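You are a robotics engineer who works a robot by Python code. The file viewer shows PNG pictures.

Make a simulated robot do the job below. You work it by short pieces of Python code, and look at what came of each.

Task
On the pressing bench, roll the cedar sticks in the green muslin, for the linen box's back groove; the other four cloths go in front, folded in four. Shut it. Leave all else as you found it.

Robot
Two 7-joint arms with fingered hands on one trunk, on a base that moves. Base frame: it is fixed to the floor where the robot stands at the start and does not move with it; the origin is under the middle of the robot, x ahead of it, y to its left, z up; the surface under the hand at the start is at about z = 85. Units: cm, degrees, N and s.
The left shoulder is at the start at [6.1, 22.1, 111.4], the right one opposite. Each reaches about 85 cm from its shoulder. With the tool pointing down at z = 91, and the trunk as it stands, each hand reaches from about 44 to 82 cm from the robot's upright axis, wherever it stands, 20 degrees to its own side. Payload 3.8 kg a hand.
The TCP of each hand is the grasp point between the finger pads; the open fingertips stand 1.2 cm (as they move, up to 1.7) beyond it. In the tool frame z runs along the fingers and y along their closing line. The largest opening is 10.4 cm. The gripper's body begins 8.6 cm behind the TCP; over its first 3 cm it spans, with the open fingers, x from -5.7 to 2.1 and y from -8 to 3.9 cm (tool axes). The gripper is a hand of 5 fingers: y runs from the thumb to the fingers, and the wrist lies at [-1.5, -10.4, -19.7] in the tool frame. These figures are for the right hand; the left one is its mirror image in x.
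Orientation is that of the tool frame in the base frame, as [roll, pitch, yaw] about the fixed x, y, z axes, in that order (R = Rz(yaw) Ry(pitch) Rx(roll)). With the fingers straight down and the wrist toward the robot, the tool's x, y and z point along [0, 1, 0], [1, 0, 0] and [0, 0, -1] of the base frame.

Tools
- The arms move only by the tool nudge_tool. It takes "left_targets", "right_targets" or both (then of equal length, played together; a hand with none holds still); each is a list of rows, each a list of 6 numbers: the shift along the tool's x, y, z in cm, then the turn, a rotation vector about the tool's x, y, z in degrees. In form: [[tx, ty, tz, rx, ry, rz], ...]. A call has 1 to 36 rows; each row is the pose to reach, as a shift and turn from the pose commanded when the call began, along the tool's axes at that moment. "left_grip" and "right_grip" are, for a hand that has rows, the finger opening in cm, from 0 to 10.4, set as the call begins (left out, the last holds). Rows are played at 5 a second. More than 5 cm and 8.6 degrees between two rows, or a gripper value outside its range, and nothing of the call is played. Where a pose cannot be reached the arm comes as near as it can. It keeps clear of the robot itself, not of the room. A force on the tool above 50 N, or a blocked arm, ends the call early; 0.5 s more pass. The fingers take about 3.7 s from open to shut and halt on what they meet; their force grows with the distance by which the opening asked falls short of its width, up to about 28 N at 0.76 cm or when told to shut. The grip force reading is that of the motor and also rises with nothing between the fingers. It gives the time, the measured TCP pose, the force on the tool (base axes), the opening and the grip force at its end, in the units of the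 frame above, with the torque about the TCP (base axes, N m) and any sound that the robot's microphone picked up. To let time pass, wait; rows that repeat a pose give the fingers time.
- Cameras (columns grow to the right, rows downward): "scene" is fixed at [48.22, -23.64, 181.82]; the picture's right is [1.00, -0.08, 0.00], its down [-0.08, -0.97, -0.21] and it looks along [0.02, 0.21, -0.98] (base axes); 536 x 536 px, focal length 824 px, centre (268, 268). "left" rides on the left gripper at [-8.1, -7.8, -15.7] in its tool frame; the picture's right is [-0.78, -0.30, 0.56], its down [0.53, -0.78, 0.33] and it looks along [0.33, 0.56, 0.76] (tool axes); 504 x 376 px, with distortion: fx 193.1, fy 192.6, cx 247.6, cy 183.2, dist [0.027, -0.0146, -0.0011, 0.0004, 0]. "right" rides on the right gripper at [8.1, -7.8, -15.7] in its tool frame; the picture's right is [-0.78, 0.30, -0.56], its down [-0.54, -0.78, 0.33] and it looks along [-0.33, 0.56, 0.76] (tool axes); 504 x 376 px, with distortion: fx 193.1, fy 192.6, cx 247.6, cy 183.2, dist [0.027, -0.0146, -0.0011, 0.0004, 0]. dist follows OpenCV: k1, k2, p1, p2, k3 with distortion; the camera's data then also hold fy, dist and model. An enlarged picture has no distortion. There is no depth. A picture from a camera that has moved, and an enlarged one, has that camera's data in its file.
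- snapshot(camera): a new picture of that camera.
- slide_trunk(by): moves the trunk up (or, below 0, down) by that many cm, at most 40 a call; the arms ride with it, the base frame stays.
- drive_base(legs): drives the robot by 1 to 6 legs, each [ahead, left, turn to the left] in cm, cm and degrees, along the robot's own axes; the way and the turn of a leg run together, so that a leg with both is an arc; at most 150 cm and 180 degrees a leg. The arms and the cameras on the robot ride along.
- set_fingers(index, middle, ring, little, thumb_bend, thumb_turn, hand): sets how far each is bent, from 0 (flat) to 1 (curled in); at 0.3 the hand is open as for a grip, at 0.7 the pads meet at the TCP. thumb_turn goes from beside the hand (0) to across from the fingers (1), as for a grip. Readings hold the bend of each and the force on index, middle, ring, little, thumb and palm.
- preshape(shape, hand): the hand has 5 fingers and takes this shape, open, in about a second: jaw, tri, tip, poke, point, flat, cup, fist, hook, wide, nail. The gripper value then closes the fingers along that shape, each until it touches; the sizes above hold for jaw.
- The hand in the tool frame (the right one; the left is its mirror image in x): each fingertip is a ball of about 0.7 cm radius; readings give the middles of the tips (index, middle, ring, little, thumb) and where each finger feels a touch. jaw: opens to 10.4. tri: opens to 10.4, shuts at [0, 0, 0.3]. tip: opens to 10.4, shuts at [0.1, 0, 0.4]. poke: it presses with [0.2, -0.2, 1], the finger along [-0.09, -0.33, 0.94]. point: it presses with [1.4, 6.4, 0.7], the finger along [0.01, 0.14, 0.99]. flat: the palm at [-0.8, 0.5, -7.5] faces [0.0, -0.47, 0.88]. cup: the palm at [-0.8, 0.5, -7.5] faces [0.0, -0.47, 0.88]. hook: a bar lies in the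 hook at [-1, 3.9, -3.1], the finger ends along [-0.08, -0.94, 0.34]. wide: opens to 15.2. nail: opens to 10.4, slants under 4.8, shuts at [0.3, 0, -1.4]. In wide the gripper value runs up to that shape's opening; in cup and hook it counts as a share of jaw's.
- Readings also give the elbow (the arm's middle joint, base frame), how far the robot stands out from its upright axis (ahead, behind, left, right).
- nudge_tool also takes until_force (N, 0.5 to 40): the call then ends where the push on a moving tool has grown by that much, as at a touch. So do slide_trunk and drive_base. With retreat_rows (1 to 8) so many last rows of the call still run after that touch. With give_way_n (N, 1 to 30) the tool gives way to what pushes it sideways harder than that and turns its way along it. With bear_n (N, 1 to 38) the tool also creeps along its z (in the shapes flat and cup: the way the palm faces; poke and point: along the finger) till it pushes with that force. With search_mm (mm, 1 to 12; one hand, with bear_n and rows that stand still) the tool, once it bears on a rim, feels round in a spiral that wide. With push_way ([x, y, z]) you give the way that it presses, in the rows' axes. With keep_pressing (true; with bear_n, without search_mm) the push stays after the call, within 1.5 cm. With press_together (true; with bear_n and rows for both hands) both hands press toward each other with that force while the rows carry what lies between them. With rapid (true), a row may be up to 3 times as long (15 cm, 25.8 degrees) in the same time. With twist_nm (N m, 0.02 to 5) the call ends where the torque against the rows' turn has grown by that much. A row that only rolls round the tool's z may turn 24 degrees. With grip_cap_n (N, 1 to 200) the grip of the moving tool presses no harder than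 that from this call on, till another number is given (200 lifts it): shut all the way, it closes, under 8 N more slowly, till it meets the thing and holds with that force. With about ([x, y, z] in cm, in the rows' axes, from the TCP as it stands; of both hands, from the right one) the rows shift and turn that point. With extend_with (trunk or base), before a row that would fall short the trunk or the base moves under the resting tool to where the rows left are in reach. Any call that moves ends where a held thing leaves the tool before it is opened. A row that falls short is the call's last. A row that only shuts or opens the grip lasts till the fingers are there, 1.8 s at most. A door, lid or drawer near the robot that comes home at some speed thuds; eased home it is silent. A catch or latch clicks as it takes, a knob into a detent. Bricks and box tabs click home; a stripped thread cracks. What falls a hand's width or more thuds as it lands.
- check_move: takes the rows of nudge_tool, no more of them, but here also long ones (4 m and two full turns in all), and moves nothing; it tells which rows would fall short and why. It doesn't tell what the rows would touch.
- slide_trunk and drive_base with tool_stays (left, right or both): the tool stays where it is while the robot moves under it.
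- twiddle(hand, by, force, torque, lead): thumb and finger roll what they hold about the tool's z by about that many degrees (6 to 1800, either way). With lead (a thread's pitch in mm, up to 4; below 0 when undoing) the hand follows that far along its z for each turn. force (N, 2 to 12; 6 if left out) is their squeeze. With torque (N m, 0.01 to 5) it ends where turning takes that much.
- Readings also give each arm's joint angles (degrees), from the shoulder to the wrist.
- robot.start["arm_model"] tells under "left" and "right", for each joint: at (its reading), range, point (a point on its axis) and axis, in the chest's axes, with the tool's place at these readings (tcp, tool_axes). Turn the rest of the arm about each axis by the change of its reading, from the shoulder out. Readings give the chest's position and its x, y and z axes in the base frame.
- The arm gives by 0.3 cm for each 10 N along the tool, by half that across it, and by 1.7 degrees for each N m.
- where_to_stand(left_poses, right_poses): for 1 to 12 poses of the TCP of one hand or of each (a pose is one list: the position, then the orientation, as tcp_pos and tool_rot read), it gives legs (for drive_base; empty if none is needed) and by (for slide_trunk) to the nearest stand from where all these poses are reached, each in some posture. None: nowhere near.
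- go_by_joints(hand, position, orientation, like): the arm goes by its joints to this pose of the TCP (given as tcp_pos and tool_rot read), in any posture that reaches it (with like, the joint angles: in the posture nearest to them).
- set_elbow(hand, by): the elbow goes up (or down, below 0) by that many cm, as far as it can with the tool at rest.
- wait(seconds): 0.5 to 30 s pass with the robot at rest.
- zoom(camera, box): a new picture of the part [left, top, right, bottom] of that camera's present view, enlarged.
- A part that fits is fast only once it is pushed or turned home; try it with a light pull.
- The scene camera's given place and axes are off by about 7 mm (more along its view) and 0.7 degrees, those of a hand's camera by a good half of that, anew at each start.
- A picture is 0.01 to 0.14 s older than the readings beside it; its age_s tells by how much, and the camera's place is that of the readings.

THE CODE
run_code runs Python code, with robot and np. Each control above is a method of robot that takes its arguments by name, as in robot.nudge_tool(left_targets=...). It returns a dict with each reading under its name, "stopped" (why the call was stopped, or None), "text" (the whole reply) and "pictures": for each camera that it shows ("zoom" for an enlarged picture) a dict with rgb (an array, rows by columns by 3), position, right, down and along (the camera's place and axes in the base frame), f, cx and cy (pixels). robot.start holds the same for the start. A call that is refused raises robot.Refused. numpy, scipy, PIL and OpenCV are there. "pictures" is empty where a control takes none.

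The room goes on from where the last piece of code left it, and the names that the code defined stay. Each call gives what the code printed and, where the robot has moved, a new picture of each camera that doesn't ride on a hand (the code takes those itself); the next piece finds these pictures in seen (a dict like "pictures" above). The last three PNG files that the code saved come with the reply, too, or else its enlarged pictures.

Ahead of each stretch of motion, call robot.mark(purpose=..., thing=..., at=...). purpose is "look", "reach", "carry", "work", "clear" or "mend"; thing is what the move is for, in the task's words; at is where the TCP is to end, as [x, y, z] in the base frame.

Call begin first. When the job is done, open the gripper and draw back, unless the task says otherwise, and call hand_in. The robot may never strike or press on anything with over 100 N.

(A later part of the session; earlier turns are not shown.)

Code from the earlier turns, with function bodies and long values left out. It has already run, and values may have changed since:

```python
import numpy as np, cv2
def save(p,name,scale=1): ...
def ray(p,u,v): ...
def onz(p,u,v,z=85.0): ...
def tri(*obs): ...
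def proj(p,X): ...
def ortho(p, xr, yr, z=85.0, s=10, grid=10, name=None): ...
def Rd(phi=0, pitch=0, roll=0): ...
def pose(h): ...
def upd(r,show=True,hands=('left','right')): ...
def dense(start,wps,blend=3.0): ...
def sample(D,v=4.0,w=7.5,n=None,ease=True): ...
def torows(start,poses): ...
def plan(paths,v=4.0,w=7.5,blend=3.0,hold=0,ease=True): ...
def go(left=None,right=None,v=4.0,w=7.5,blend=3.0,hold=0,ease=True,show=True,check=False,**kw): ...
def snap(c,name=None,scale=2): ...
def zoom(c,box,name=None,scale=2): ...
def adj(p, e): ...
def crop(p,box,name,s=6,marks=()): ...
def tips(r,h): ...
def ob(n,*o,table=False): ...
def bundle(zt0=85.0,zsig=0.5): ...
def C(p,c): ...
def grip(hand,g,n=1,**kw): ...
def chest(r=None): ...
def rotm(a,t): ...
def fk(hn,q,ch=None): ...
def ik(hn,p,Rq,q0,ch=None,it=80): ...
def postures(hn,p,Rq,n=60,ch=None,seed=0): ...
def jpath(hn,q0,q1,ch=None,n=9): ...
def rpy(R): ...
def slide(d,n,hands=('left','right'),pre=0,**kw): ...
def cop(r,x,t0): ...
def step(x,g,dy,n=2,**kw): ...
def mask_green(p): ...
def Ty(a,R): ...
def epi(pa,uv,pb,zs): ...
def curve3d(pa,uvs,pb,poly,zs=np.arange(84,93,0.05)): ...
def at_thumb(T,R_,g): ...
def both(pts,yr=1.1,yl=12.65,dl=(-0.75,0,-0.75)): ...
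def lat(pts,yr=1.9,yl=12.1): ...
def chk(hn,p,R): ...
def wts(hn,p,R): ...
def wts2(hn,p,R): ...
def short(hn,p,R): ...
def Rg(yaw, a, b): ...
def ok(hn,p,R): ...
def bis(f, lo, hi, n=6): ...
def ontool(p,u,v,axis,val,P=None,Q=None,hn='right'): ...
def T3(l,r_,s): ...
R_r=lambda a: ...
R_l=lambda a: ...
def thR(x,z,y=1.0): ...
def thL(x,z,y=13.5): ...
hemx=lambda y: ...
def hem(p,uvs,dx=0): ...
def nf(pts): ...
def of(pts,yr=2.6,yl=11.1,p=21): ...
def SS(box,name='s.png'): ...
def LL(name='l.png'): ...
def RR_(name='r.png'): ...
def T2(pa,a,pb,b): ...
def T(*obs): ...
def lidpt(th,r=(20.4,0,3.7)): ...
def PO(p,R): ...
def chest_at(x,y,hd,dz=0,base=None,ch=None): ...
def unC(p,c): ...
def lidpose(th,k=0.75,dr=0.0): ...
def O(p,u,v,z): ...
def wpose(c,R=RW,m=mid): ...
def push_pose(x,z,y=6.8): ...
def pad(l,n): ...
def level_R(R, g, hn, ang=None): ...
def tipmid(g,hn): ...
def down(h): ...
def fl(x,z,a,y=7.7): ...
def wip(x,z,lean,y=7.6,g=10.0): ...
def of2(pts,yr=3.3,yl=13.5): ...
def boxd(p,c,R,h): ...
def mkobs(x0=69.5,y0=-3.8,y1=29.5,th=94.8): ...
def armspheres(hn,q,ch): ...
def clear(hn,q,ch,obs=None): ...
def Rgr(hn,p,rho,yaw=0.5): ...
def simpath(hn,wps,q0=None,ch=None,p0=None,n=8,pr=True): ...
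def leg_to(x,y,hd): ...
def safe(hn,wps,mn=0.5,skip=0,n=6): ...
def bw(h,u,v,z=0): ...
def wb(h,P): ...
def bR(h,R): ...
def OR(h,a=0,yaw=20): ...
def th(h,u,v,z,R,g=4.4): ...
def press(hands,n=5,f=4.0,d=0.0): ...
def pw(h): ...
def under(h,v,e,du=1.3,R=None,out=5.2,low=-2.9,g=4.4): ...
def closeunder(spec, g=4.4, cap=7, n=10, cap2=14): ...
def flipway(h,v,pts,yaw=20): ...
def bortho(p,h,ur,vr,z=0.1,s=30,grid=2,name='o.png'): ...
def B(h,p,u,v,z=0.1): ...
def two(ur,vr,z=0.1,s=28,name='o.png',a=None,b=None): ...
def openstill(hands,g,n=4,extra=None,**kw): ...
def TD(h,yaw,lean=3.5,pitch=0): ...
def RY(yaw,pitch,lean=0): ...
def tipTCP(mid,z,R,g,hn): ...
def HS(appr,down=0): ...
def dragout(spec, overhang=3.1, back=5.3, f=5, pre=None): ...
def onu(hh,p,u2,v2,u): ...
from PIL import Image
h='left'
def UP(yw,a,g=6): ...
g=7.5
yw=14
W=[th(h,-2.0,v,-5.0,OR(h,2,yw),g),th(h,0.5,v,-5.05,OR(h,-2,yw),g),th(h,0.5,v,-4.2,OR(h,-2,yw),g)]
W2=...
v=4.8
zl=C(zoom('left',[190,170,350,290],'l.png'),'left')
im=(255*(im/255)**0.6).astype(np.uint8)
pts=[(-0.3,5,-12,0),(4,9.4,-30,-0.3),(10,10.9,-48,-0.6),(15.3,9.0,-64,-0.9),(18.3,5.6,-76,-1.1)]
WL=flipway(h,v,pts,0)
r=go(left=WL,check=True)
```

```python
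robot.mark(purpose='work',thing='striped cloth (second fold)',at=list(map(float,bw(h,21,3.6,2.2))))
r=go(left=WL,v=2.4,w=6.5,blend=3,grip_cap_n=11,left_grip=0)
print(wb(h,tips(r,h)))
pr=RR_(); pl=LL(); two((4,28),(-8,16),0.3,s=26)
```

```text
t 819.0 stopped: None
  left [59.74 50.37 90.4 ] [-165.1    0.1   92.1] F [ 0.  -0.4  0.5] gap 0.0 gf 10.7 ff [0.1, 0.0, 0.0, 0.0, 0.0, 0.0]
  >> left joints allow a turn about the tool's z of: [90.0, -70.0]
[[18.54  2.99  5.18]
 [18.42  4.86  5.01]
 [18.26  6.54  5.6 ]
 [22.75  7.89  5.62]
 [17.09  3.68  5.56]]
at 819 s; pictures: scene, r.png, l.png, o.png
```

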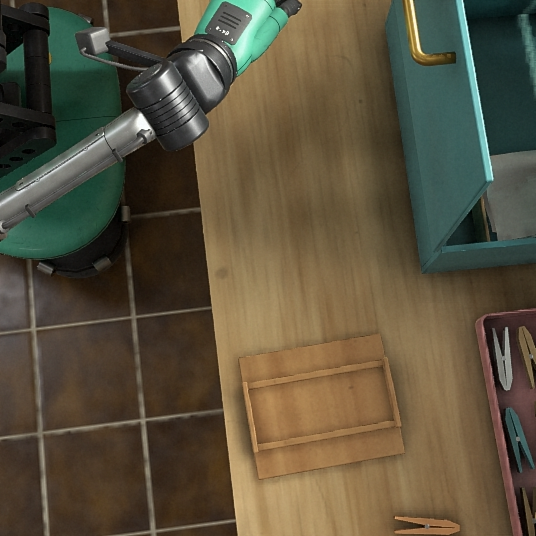

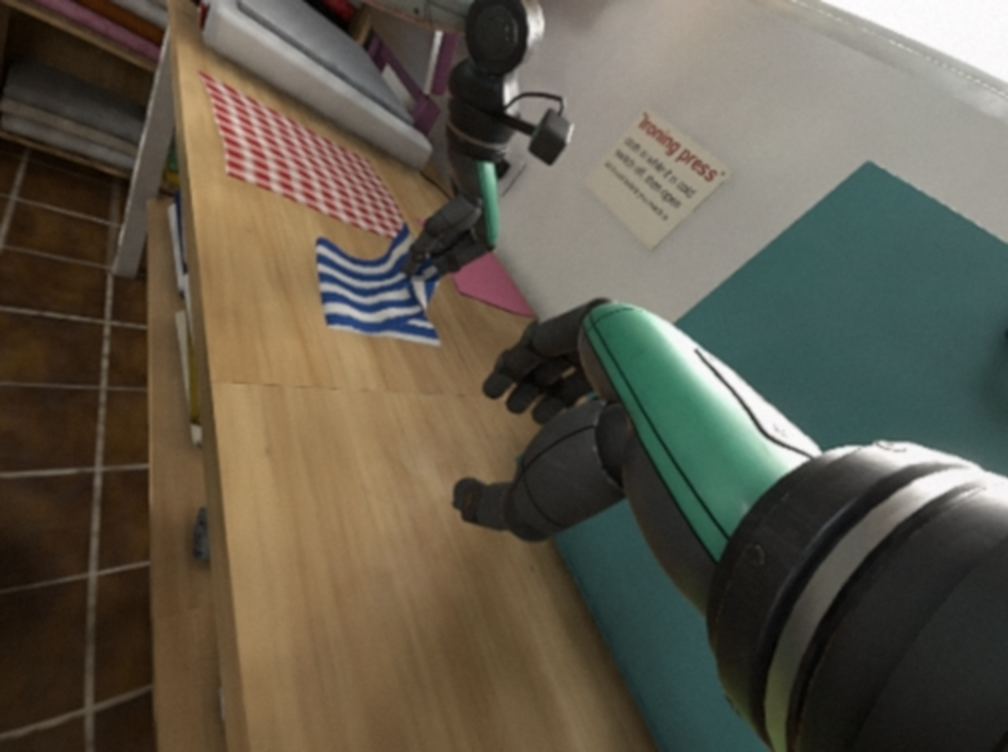

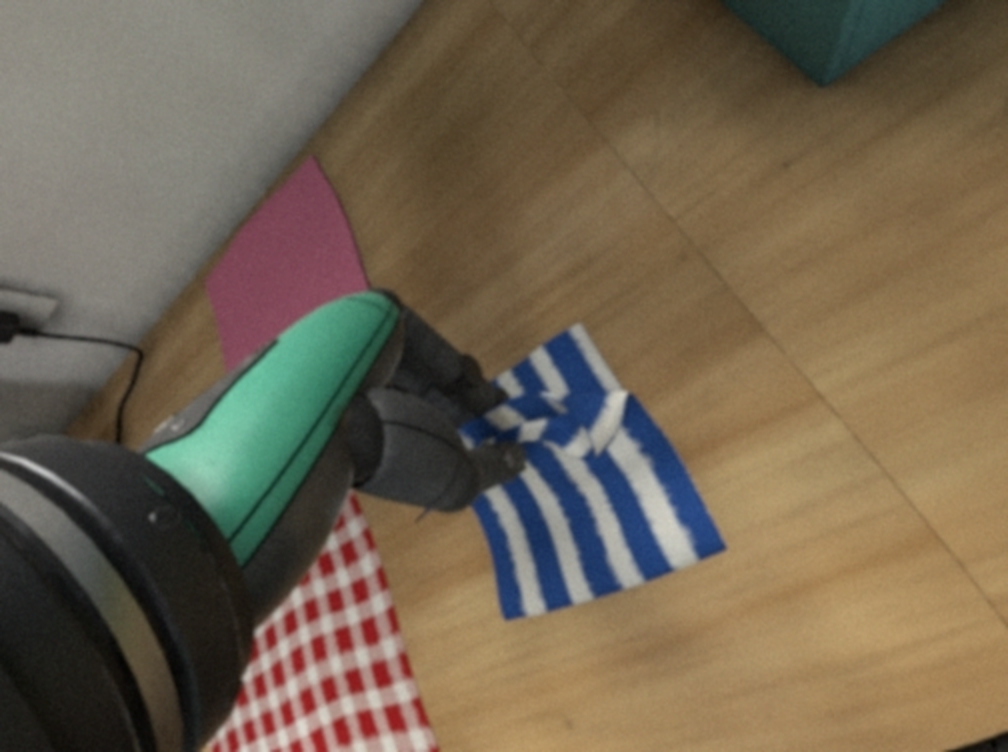

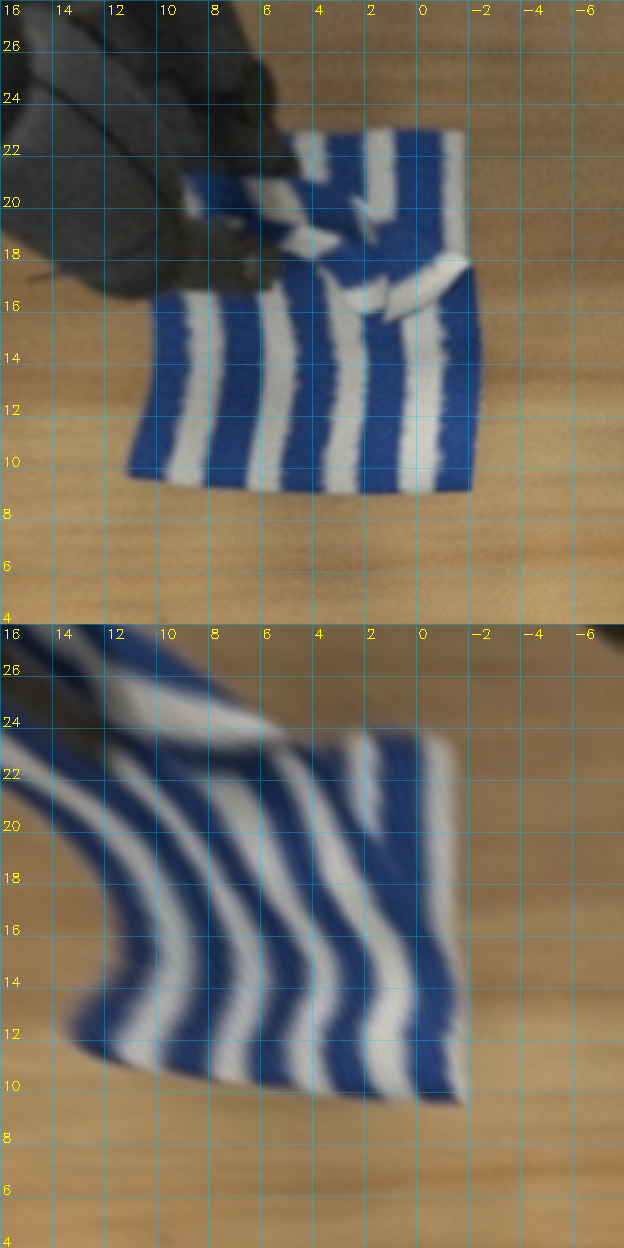

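```python
WL=flipway(h,3.6,[(19.6,3.7,-84,0),(20.4,2.3,-92,0)],0)
r=go(left=WL,check=True)
if 'short' not in r['text'] and safe(h,WL,1):
    r=go(left=WL,v=1.3,w=5,blend=1)
    robot.mark(purpose='clear',thing='striped cloth',at=list(map(float,bw(h,22,3.6,4))))
    r=openstill((h,),2.8,4,extra=[0.4,0,1.9])
    print(wb(h,tips(r,h)))
    zr=C(zoom('right',[130,90,290,210],'r.png'),'right'); pl=LL(); pr=C(robot.snapshot(camera='right')['pictures']['right'],'right'); two((4,28),(-8,16),0.3,s=26)
```

```text
4 rows: every row is in reach
left fingertips at the last pose, as now bent (base frame): [[61.9, 49.8, 86.6], [61.7, 51.7, 86.6], [61.7, 53.3, 87.1], [65.9, 54.9, 85.9], [60.6, 50.4, 87.4]]
worst (10.9, 'flange', 'bench') err 0.03
t 820.6 stopped: None
  left [61.8  50.42 87.08] [-149.     0.    92.5] F [0.1 0.  0.4] gap 0.0 gf 11.5 ff [0.1, 0.0, 0.0, 0.1, 0.0, 0.0]
  >> left joints allow a turn about the tool's z of: [40.0, -20.0]
t 822.1 stopped: None
  left [63.38 50.46 88.3 ] [-149.    -0.1   92.5] F [ 0.3 -0.5 -0.1] gap 2.86 gf 0.0 ff [0.0, 0.0, 0.1, 0.1, 0.0, 0.0]
  >> left joints allow a turn about the tool's z of: [30.0, -10.0]
[[23.53  3.06  2.07]
 [23.44  4.7   2.1 ]
 [23.73  6.41  2.26]
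 [24.6   7.85  3.24]
 [19.81  3.55  4.43]]
at 822 s; pictures: scene, r.png, l.png, o.png
```

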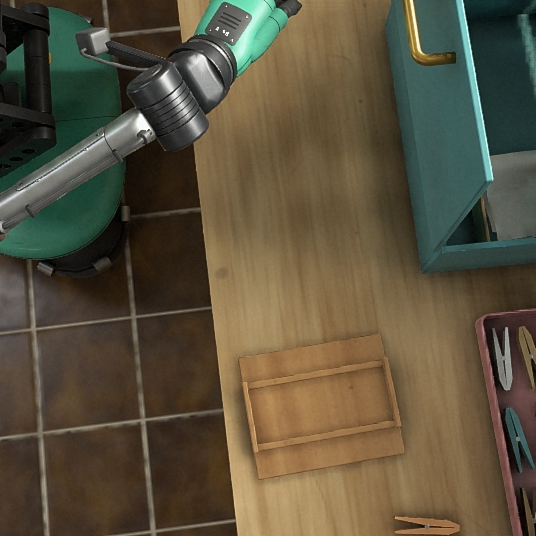

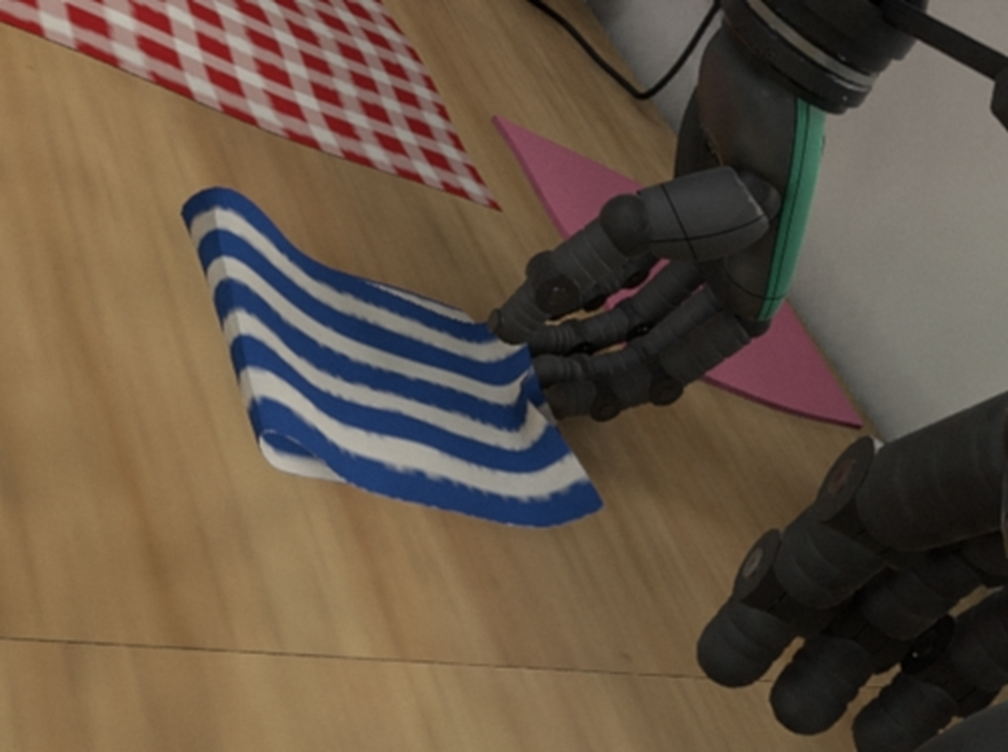

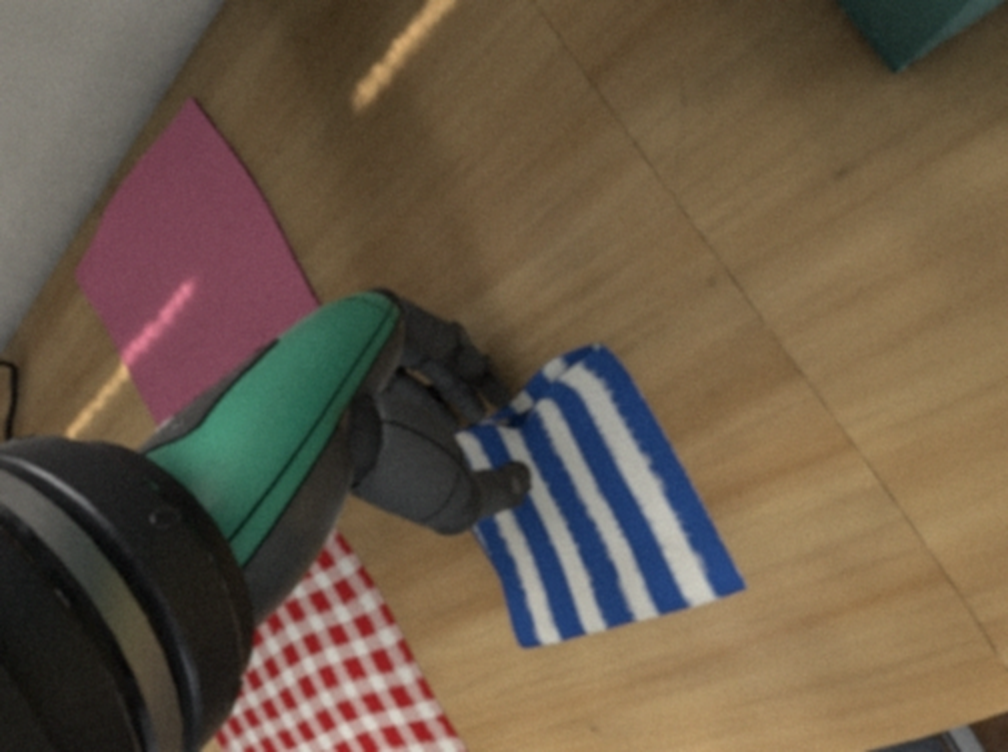

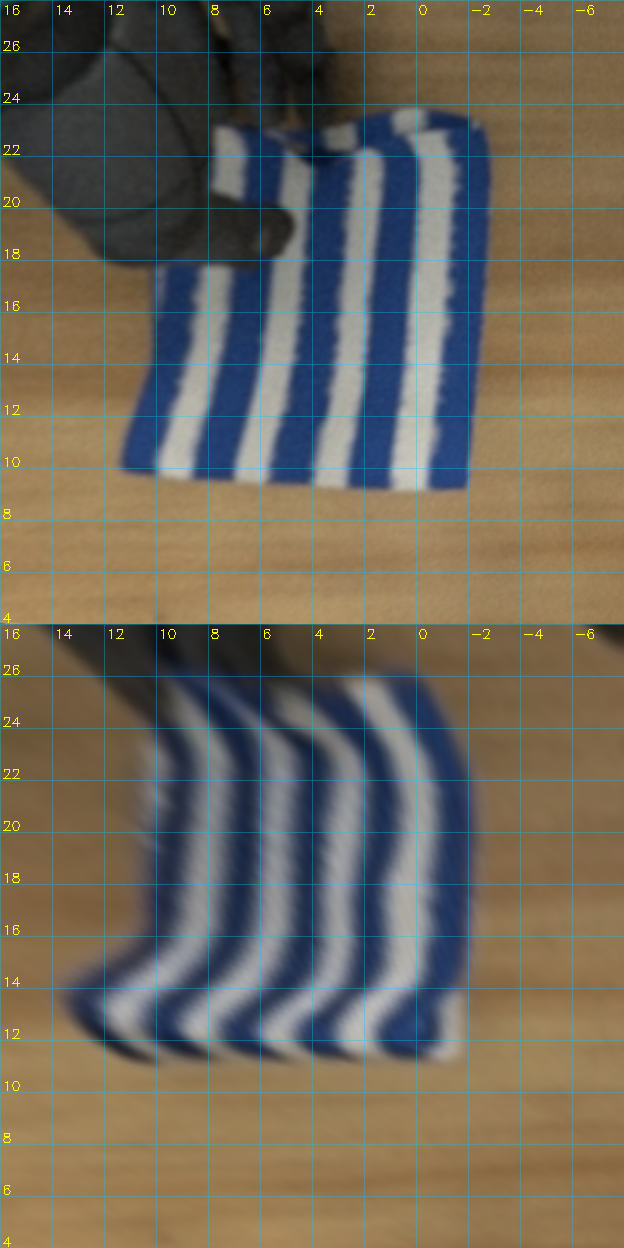

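```python
P,Q=pose(h)
W=[(bw(h,24.0,3.6,4.0),OR(h,-88,0)),(bw(h,23.8,3.6,6.5),OR(h,-78,0)),(bw(h,17.0,3.6,6.0),TD(h,0,3.5,0.6))]
r=go(left=W,check=True)
if 'short' not in r['text']:
    r=go(left=W,v=2.2,w=6,blend=1.2)
    zr=C(zoom('right',[130,90,290,210],'r.png'),'right'); pl=LL(); pr=C(robot.snapshot(camera='right')['pictures']['right'],'right'); two((4,28),(-8,16),0.5,s=26)
```

```text
6 rows: every row is in reach
left fingertips at the last pose, as now bent (base frame): [[60.6, 49.8, 90.5], [60.5, 51.5, 90.4], [60.5, 53.2, 90.6], [60.7, 54.7, 91.8], [56.2, 50.2, 90.5]]
t 823.8 stopped: None
  left [58.44 50.35 90.84] [179.2   3.7  92.1] F [0.2 0.  0.4] gap 2.86 gf 0.0 ff [0.0, 0.0, 0.1, 0.0, 0.0, 0.0]
  >> left joints allow a turn about the tool's z of: [130.0, -60.0]
at 824 s; pictures: scene, r.png, l.png, o.png
```

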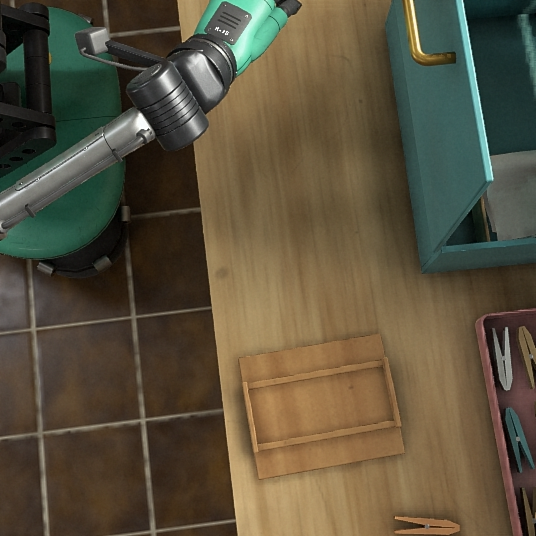

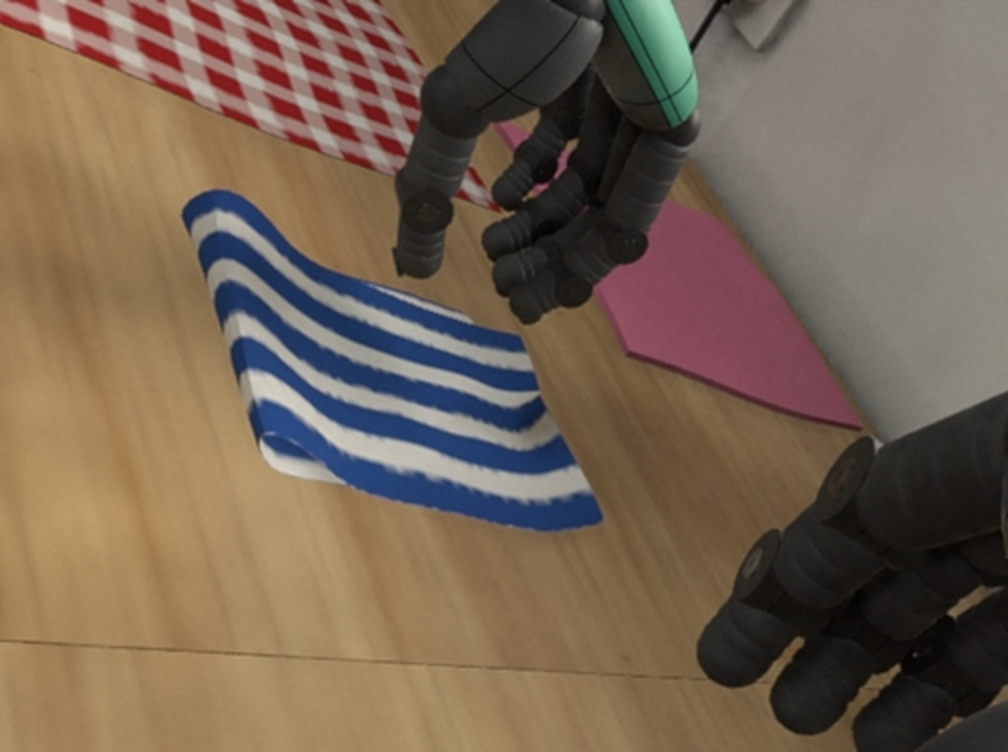

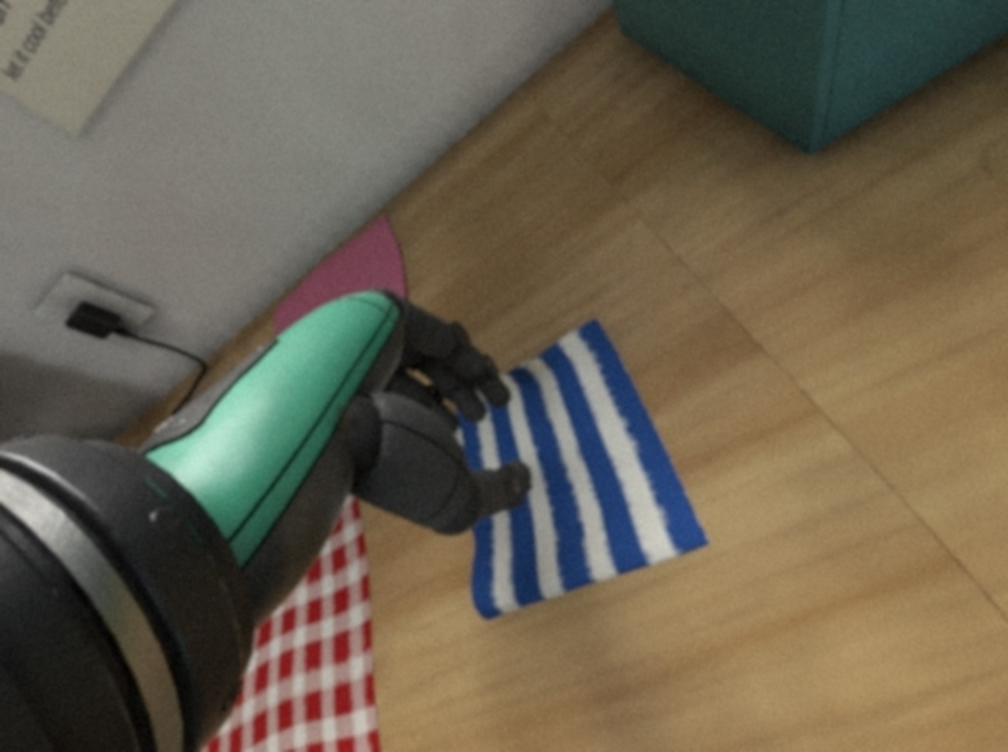

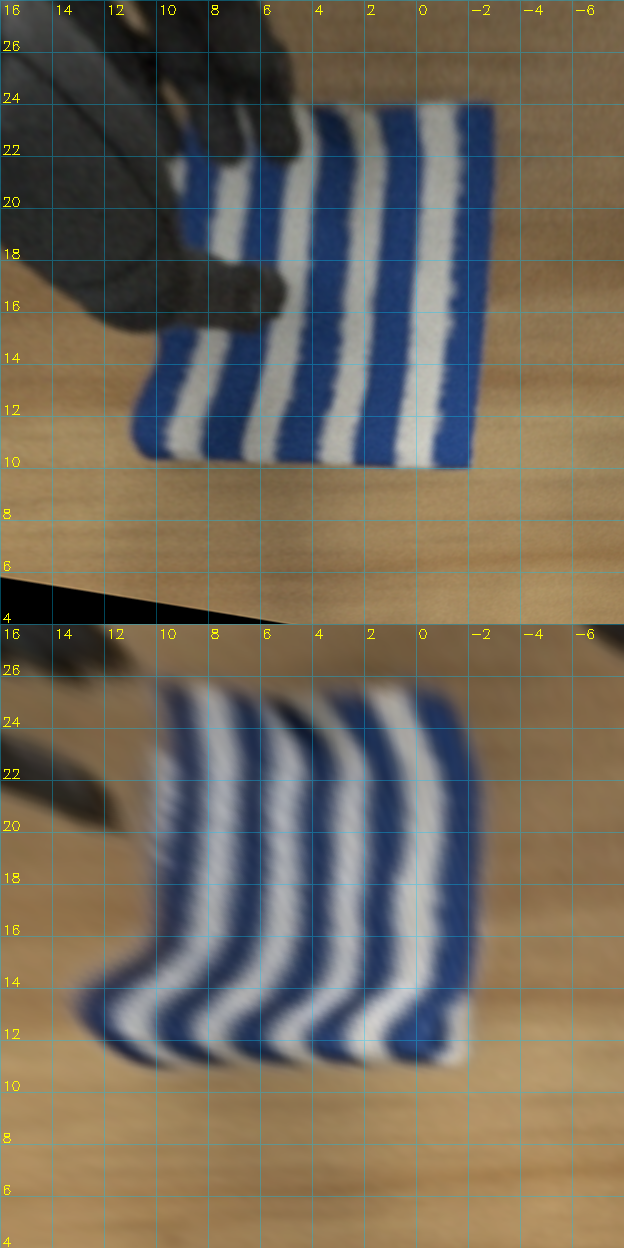

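```python
robot.mark(purpose='reach',thing='folded striped cloth',at=list(map(float,bw(h,16.8,3.4,1.5))))
r=go(left=[(bw(h,16.8,3.4,1.8),TD(h,0,3.5,0.6))],v=2.0)
r=press((h,),5,5.0)
print(wb(h,tips(r,h)),r['left_wrist_torque'])
robot.mark(purpose='work',thing='folded striped cloth (slide to the edge)',at=list(map(float,bw(h,3.8,4.4,1.3))))
r=slide(bw(h,-12.9,1.2)-bw(h,0,0),11,(h,),bear_n=5,push_way=down(h))
print(wb(h,tips(r,h)))
zr=C(zoom('right',[55,80,175,170],'r.png'),'right'); pl=LL(); bortho(pl,h,(-6,14),(-6,16),0.5,s=30)
```

```text
t 824.9 stopped: None
  left [58.32 50.04 86.54] [179.5   3.7  92.2] F [ 0.4 -0.2  0.3] gap 2.86 gf 0.0 ff [0.0, 0.0, 0.1, 0.0, 0.0, 0.0]
  >> left joints allow a turn about the tool's z of: [130.0, -110.0]
t 826.0 stopped: None
  left [58.33 49.98 86.22] [179.3   3.7  92.2] F [-0.3  0.6  5.9] gap 2.94 gf 0.1 ff [0.0, 0.0, 0.0, 0.1, 0.1, 0.1]
  >> left joints allow a turn about the tool's z of: [120.0, -100.0]
[[18.98  2.74  1.08]
 [18.9   4.38  0.96]
 [19.06  6.1   1.13]
 [19.3   7.61  2.33]
 [14.61  3.37  1.1 ]] [0.02, 0.08, 0.01]
t 828.7 stopped: None
  left [45.38 50.71 86.27] [179.4   3.3  92.2] F [ 1.2 -0.8  3.9] gap 3.02 gf 0.1 ff [0.1, 0.1, 0.1, 0.1, 0.0, 0.1]
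  >> left joints allow a turn about the tool's z of: [240.0, -40.0]
   torque left [0.04, 0.05, 0.02] None
[[6.06 3.97 1.13]
 [5.98 5.61 1.01]
 [6.15 7.33 1.19]
 [6.39 8.83 2.4 ]
 [1.7  4.6  1.15]]
at 829 s; pictures: scene, r.png, l.png, o.png
```

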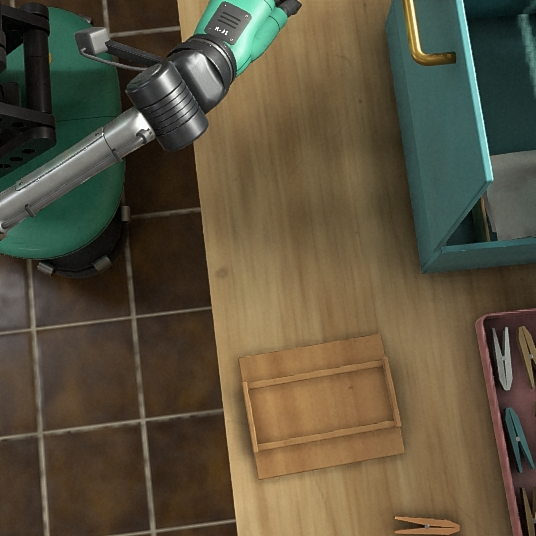

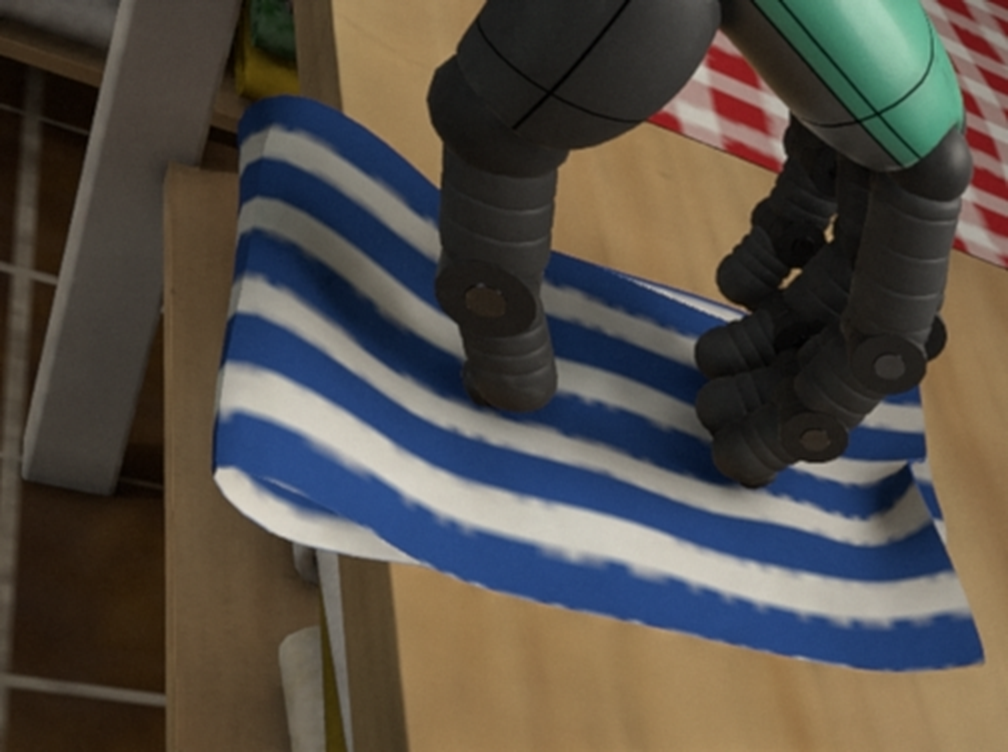

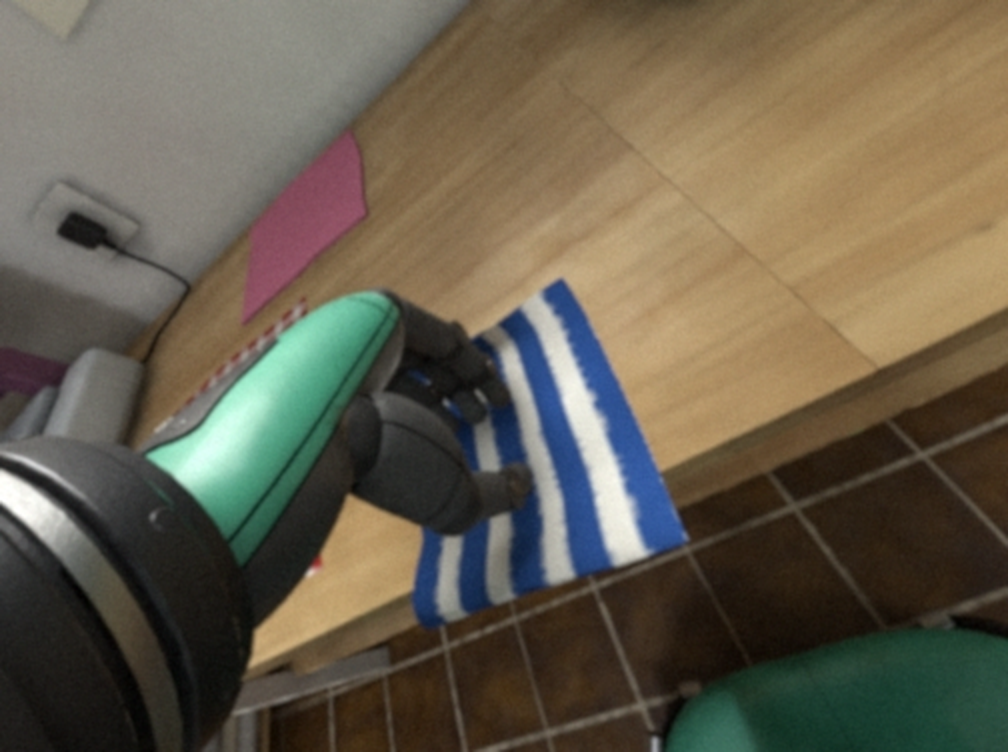

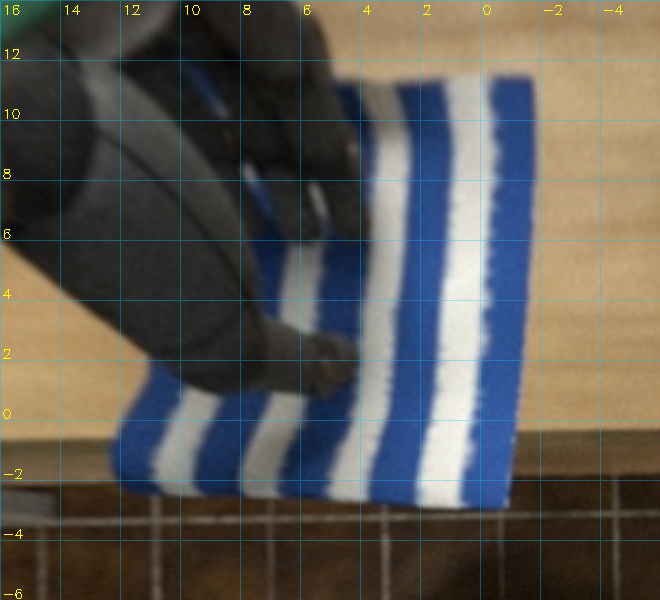

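```python
P,Q=pose(h); v=5.0; g=4.6
W=[(P+[0,0,2.6],Q),th(h,-2.2,v,4.6,OR(h,-38,0),g),th(h,-5.2,v,2.0,OR(h,-12,0),g),th(h,-4.6,v,-2.0,OR(h,0,0),g),th(h,-1.3,v,-1.8,OR(h,0,0),g),th(h,-1.15,v,-0.6,OR(h,0,0),g)]
r=go(left=W,check=True)
if 'short' not in r['text']:
    robot.mark(purpose='reach',thing='folded striped cloth',at=list(map(float,bw(h,-0.9,v,0.6))))
    r=go(left=W,v=2.2,w=7.5,blend=1.0,left_grip=g)
    print(wb(h,tips(r,h)))
    zr=C(zoom('right',[55,80,175,170],'r.png'),'right'); zl=C(zoom('left',[170,160,370,310],'l.png'),'left')
```

```text
11 rows: every row is in reach
left fingertips at the last pose, as now bent (base frame): [[42.8, 50.5, 88.5], [42.8, 52.2, 88.5], [42.4, 53.8, 88.6], [41.4, 55.2, 89.5], [40.6, 51.0, 84.7]]
t 831.8 stopped: None
  left [41.47 51.01 86.86] [119.2  -0.1  92.4] F [-0.2 -0.5 -0.2] gap 4.73 gf 0.0 ff [0.0, 0.1, 0.0, 0.1, 0.6, 0.1]
  >> left joints allow a turn about the tool's z of: [290.0, -120.0]
[[ 1.88  4.37  4.54]
 [ 1.91  6.16  4.55]
 [ 1.62  7.83  4.71]
 [ 0.61  9.26  5.49]
 [-1.28  5.07 -0.88]]
at 832 s; pictures: scene, r.png, l.png
```

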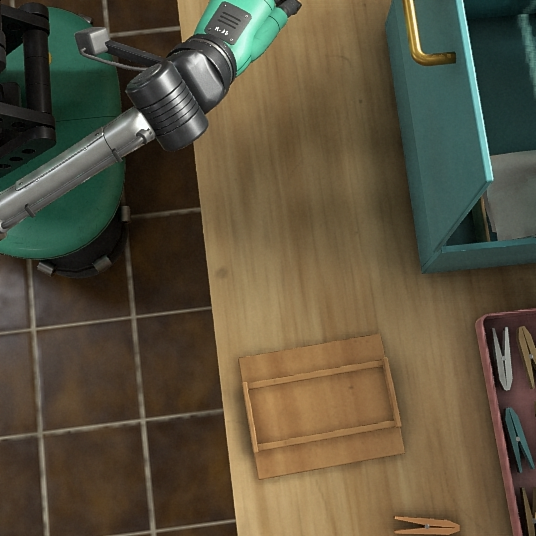

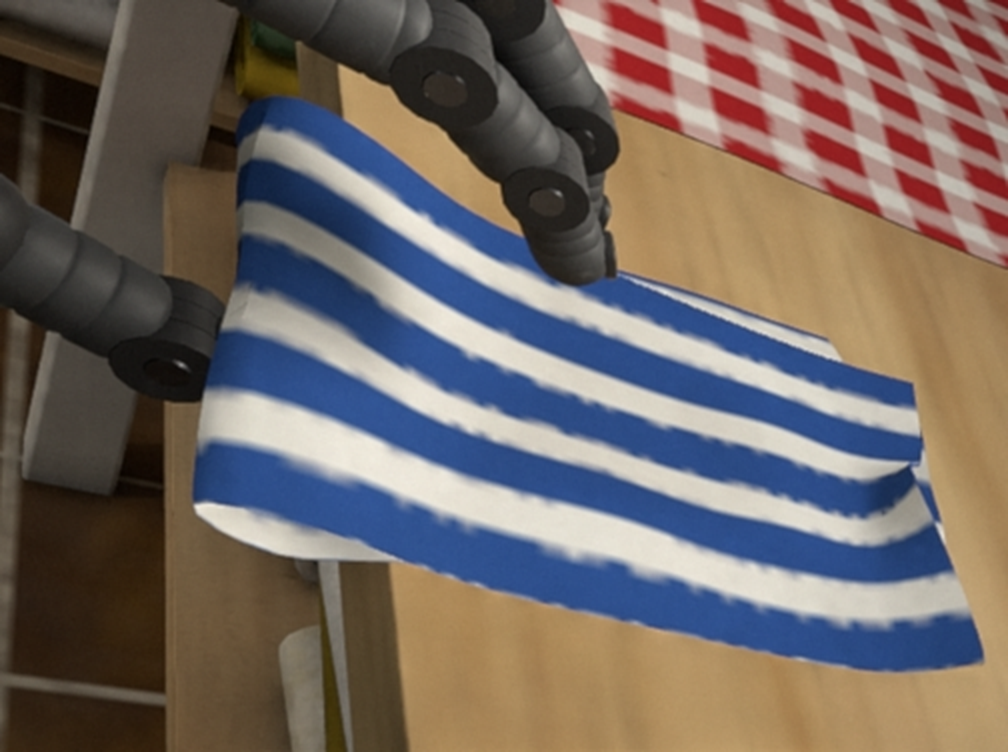

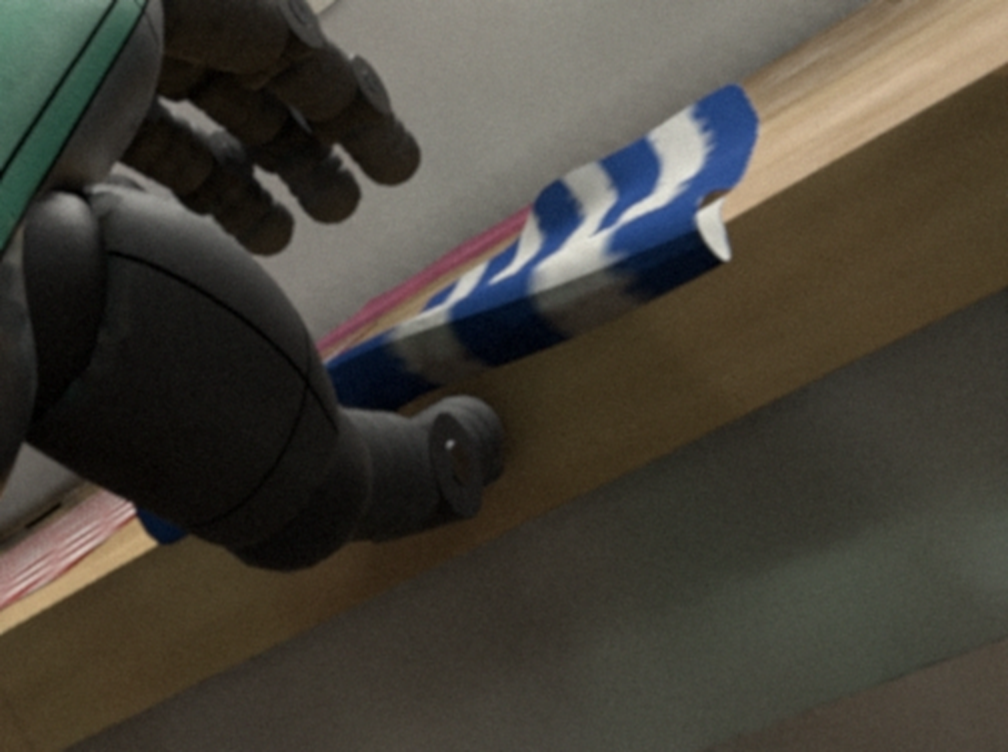

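```python
r=closeunder({h:(bw(h,-1.35,v,0.3),OR(h,0,0))},g=4.6,n=9,cap=8)
print(wb(h,tips(r,h)))
zr=C(zoom('right',[55,80,175,170],'r.png'),'right'); zl=C(zoom('left',[170,160,370,310],'l.png'),'left')
Pm=np.array([73,43,105.5])
WL=[(bw(h,-0.5,v,4),OR(h,-4,0)),(bw(h,6,v,13),OR(h,-14,4)),(np.array([58,50,102.5]),RY(-15,40)),(Pm,RY(-48,28))]
r=go(left=WL,check=True); print(safe(h,WL,1.0)); simpath(h,WL)
```

```text
t 834.5 stopped: None
  left [40.13 50.93 85.98] [119.1   0.3  91.9] F [0.9 0.  3. ] gap 0.0 gf 7.8 ff [0.0, 0.0, 0.0, 0.0, 0.0, 0.0]
  >> left joints allow a turn about the tool's z of: [290.0, -120.0]
[[-0.8   4.32  1.23]
 [-0.74  6.    1.2 ]
 [-1.11  7.79  1.2 ]
 [-2.24  9.26  1.82]
 [-1.37  5.03 -0.11]]
13 rows: every row is in reach
left fingertips at the last pose, as now bent (base frame): [[72.9, 42.3, 105.3], [74.2, 43.4, 105.2], [75.2, 44.8, 105.5], [76.0, 46.2, 106.7], [72.5, 43.6, 104.5]]
worst (11.1, 'flange', 'bench') err 0.01
True
[40.9 51.  88.8] [ 33.  40. -93. 123. -68. -90.  97.] 0.01 [16. 84. 97.] (11.4, 'flange', 'bench')
[47.4 51.2 97.8] [ 45.  44. -78. 136. -35. -82.  83.] 0.0 [ 20.  86. 101.] (14.0, 'flange', 'bench')
[ 58.   50.  102.5] [ 61.  44. -69. 121.  -1. -57.  70.] 0.0 [ 24.  86. 107.] (18.7, 'flange', 'bench')
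[ 73.   43.  105.5] [ 91.  19. -82.  57. 105. -30. -25.] 0.0 [ 33.  75. 117.] (18.9, 'cam', 'lid')
at 834 s; pictures: scene, r.png, l.png
```

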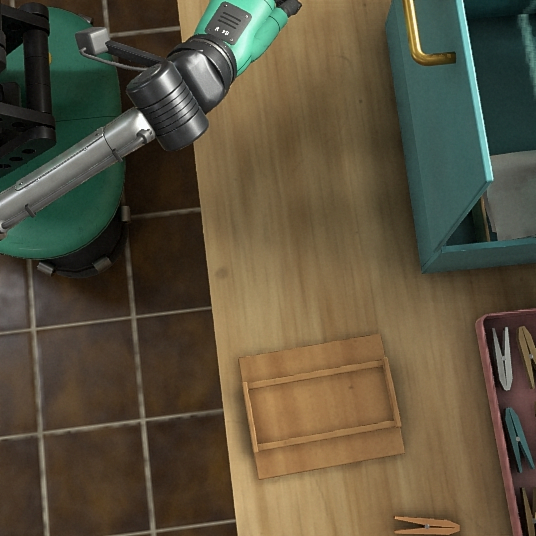

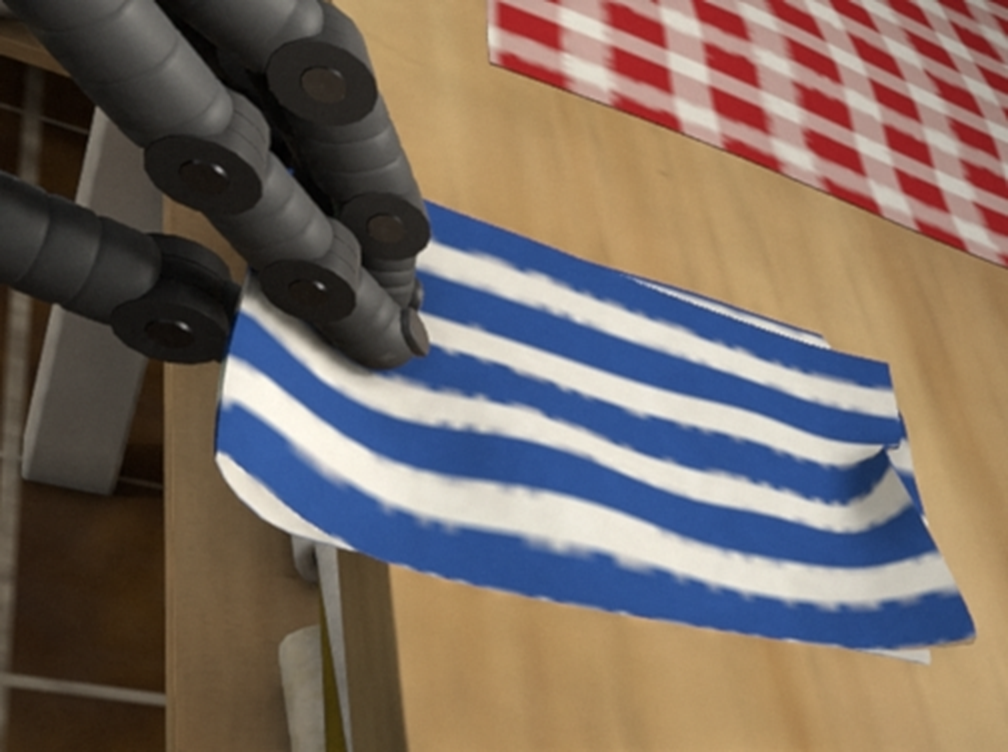

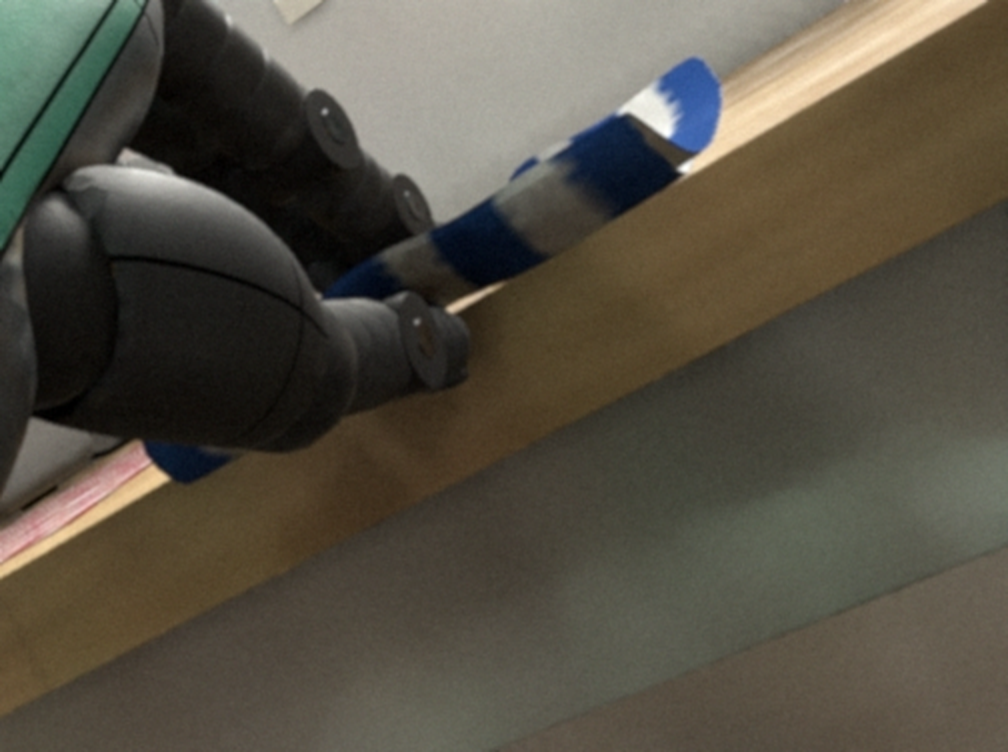

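```python
robot.mark(purpose='carry',thing='folded striped cloth',at=[83,24.5,87.7])
r=go(left=WL,v=3.2,w=7,blend=4,grip_cap_n=12,left_grip=0)
pl=LL(); pr=RR_()
print(leg_to(14,31,-43.5))
```

```text
t 838.0 stopped: None
  left [ 73.03  43.02 105.48] [151.9  -0.1  42. ] F [ 0.3 -0.3 -0.1] gap 0.0 gf 12.3 ff [0.1, 0.1, 0.0, 0.0, 0.1, 0.1]
  >> left joints allow a turn about the tool's z of: [30.0, 0.0]
[16.382748855633366, -8.96278556007126, -45.8]
at 839 s; pictures: scene, l.png, r.png
```

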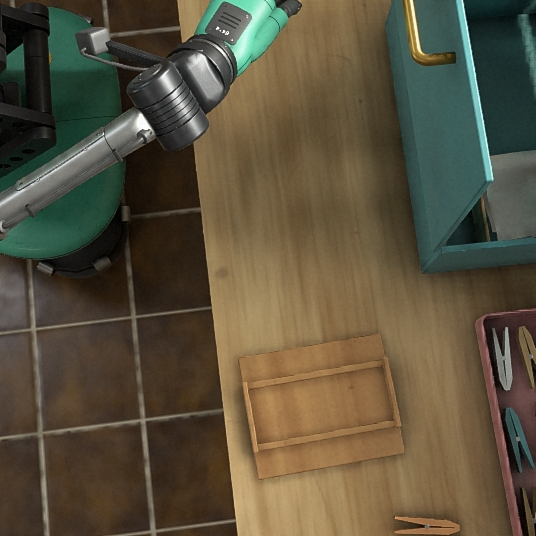

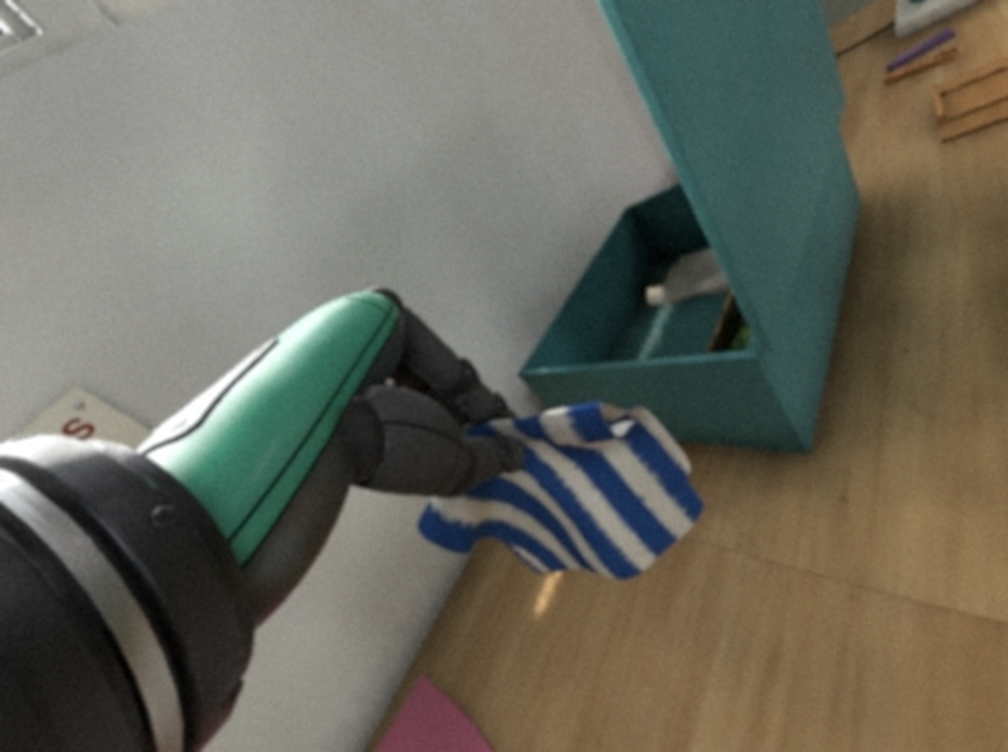

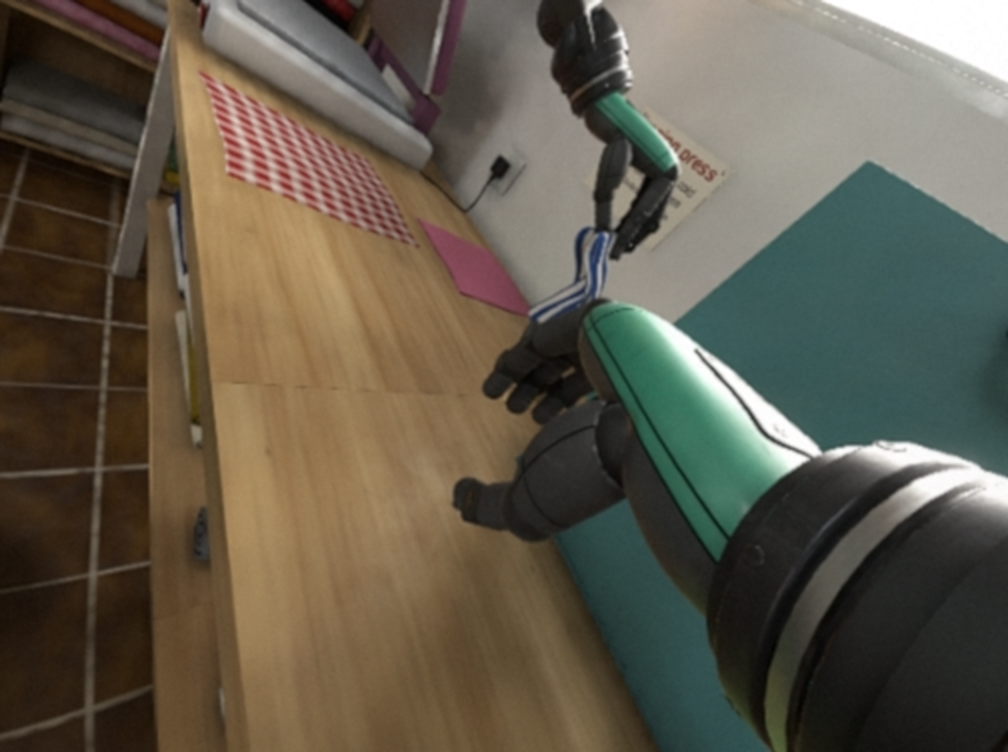

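```python
zr=C(zoom('right',[240,95,340,170],'r.png'),'right'); zl=C(zoom('left',[190,170,370,305],'l.png'),'left')
```

```text
at 839 s; pictures: r.png, l.png
```

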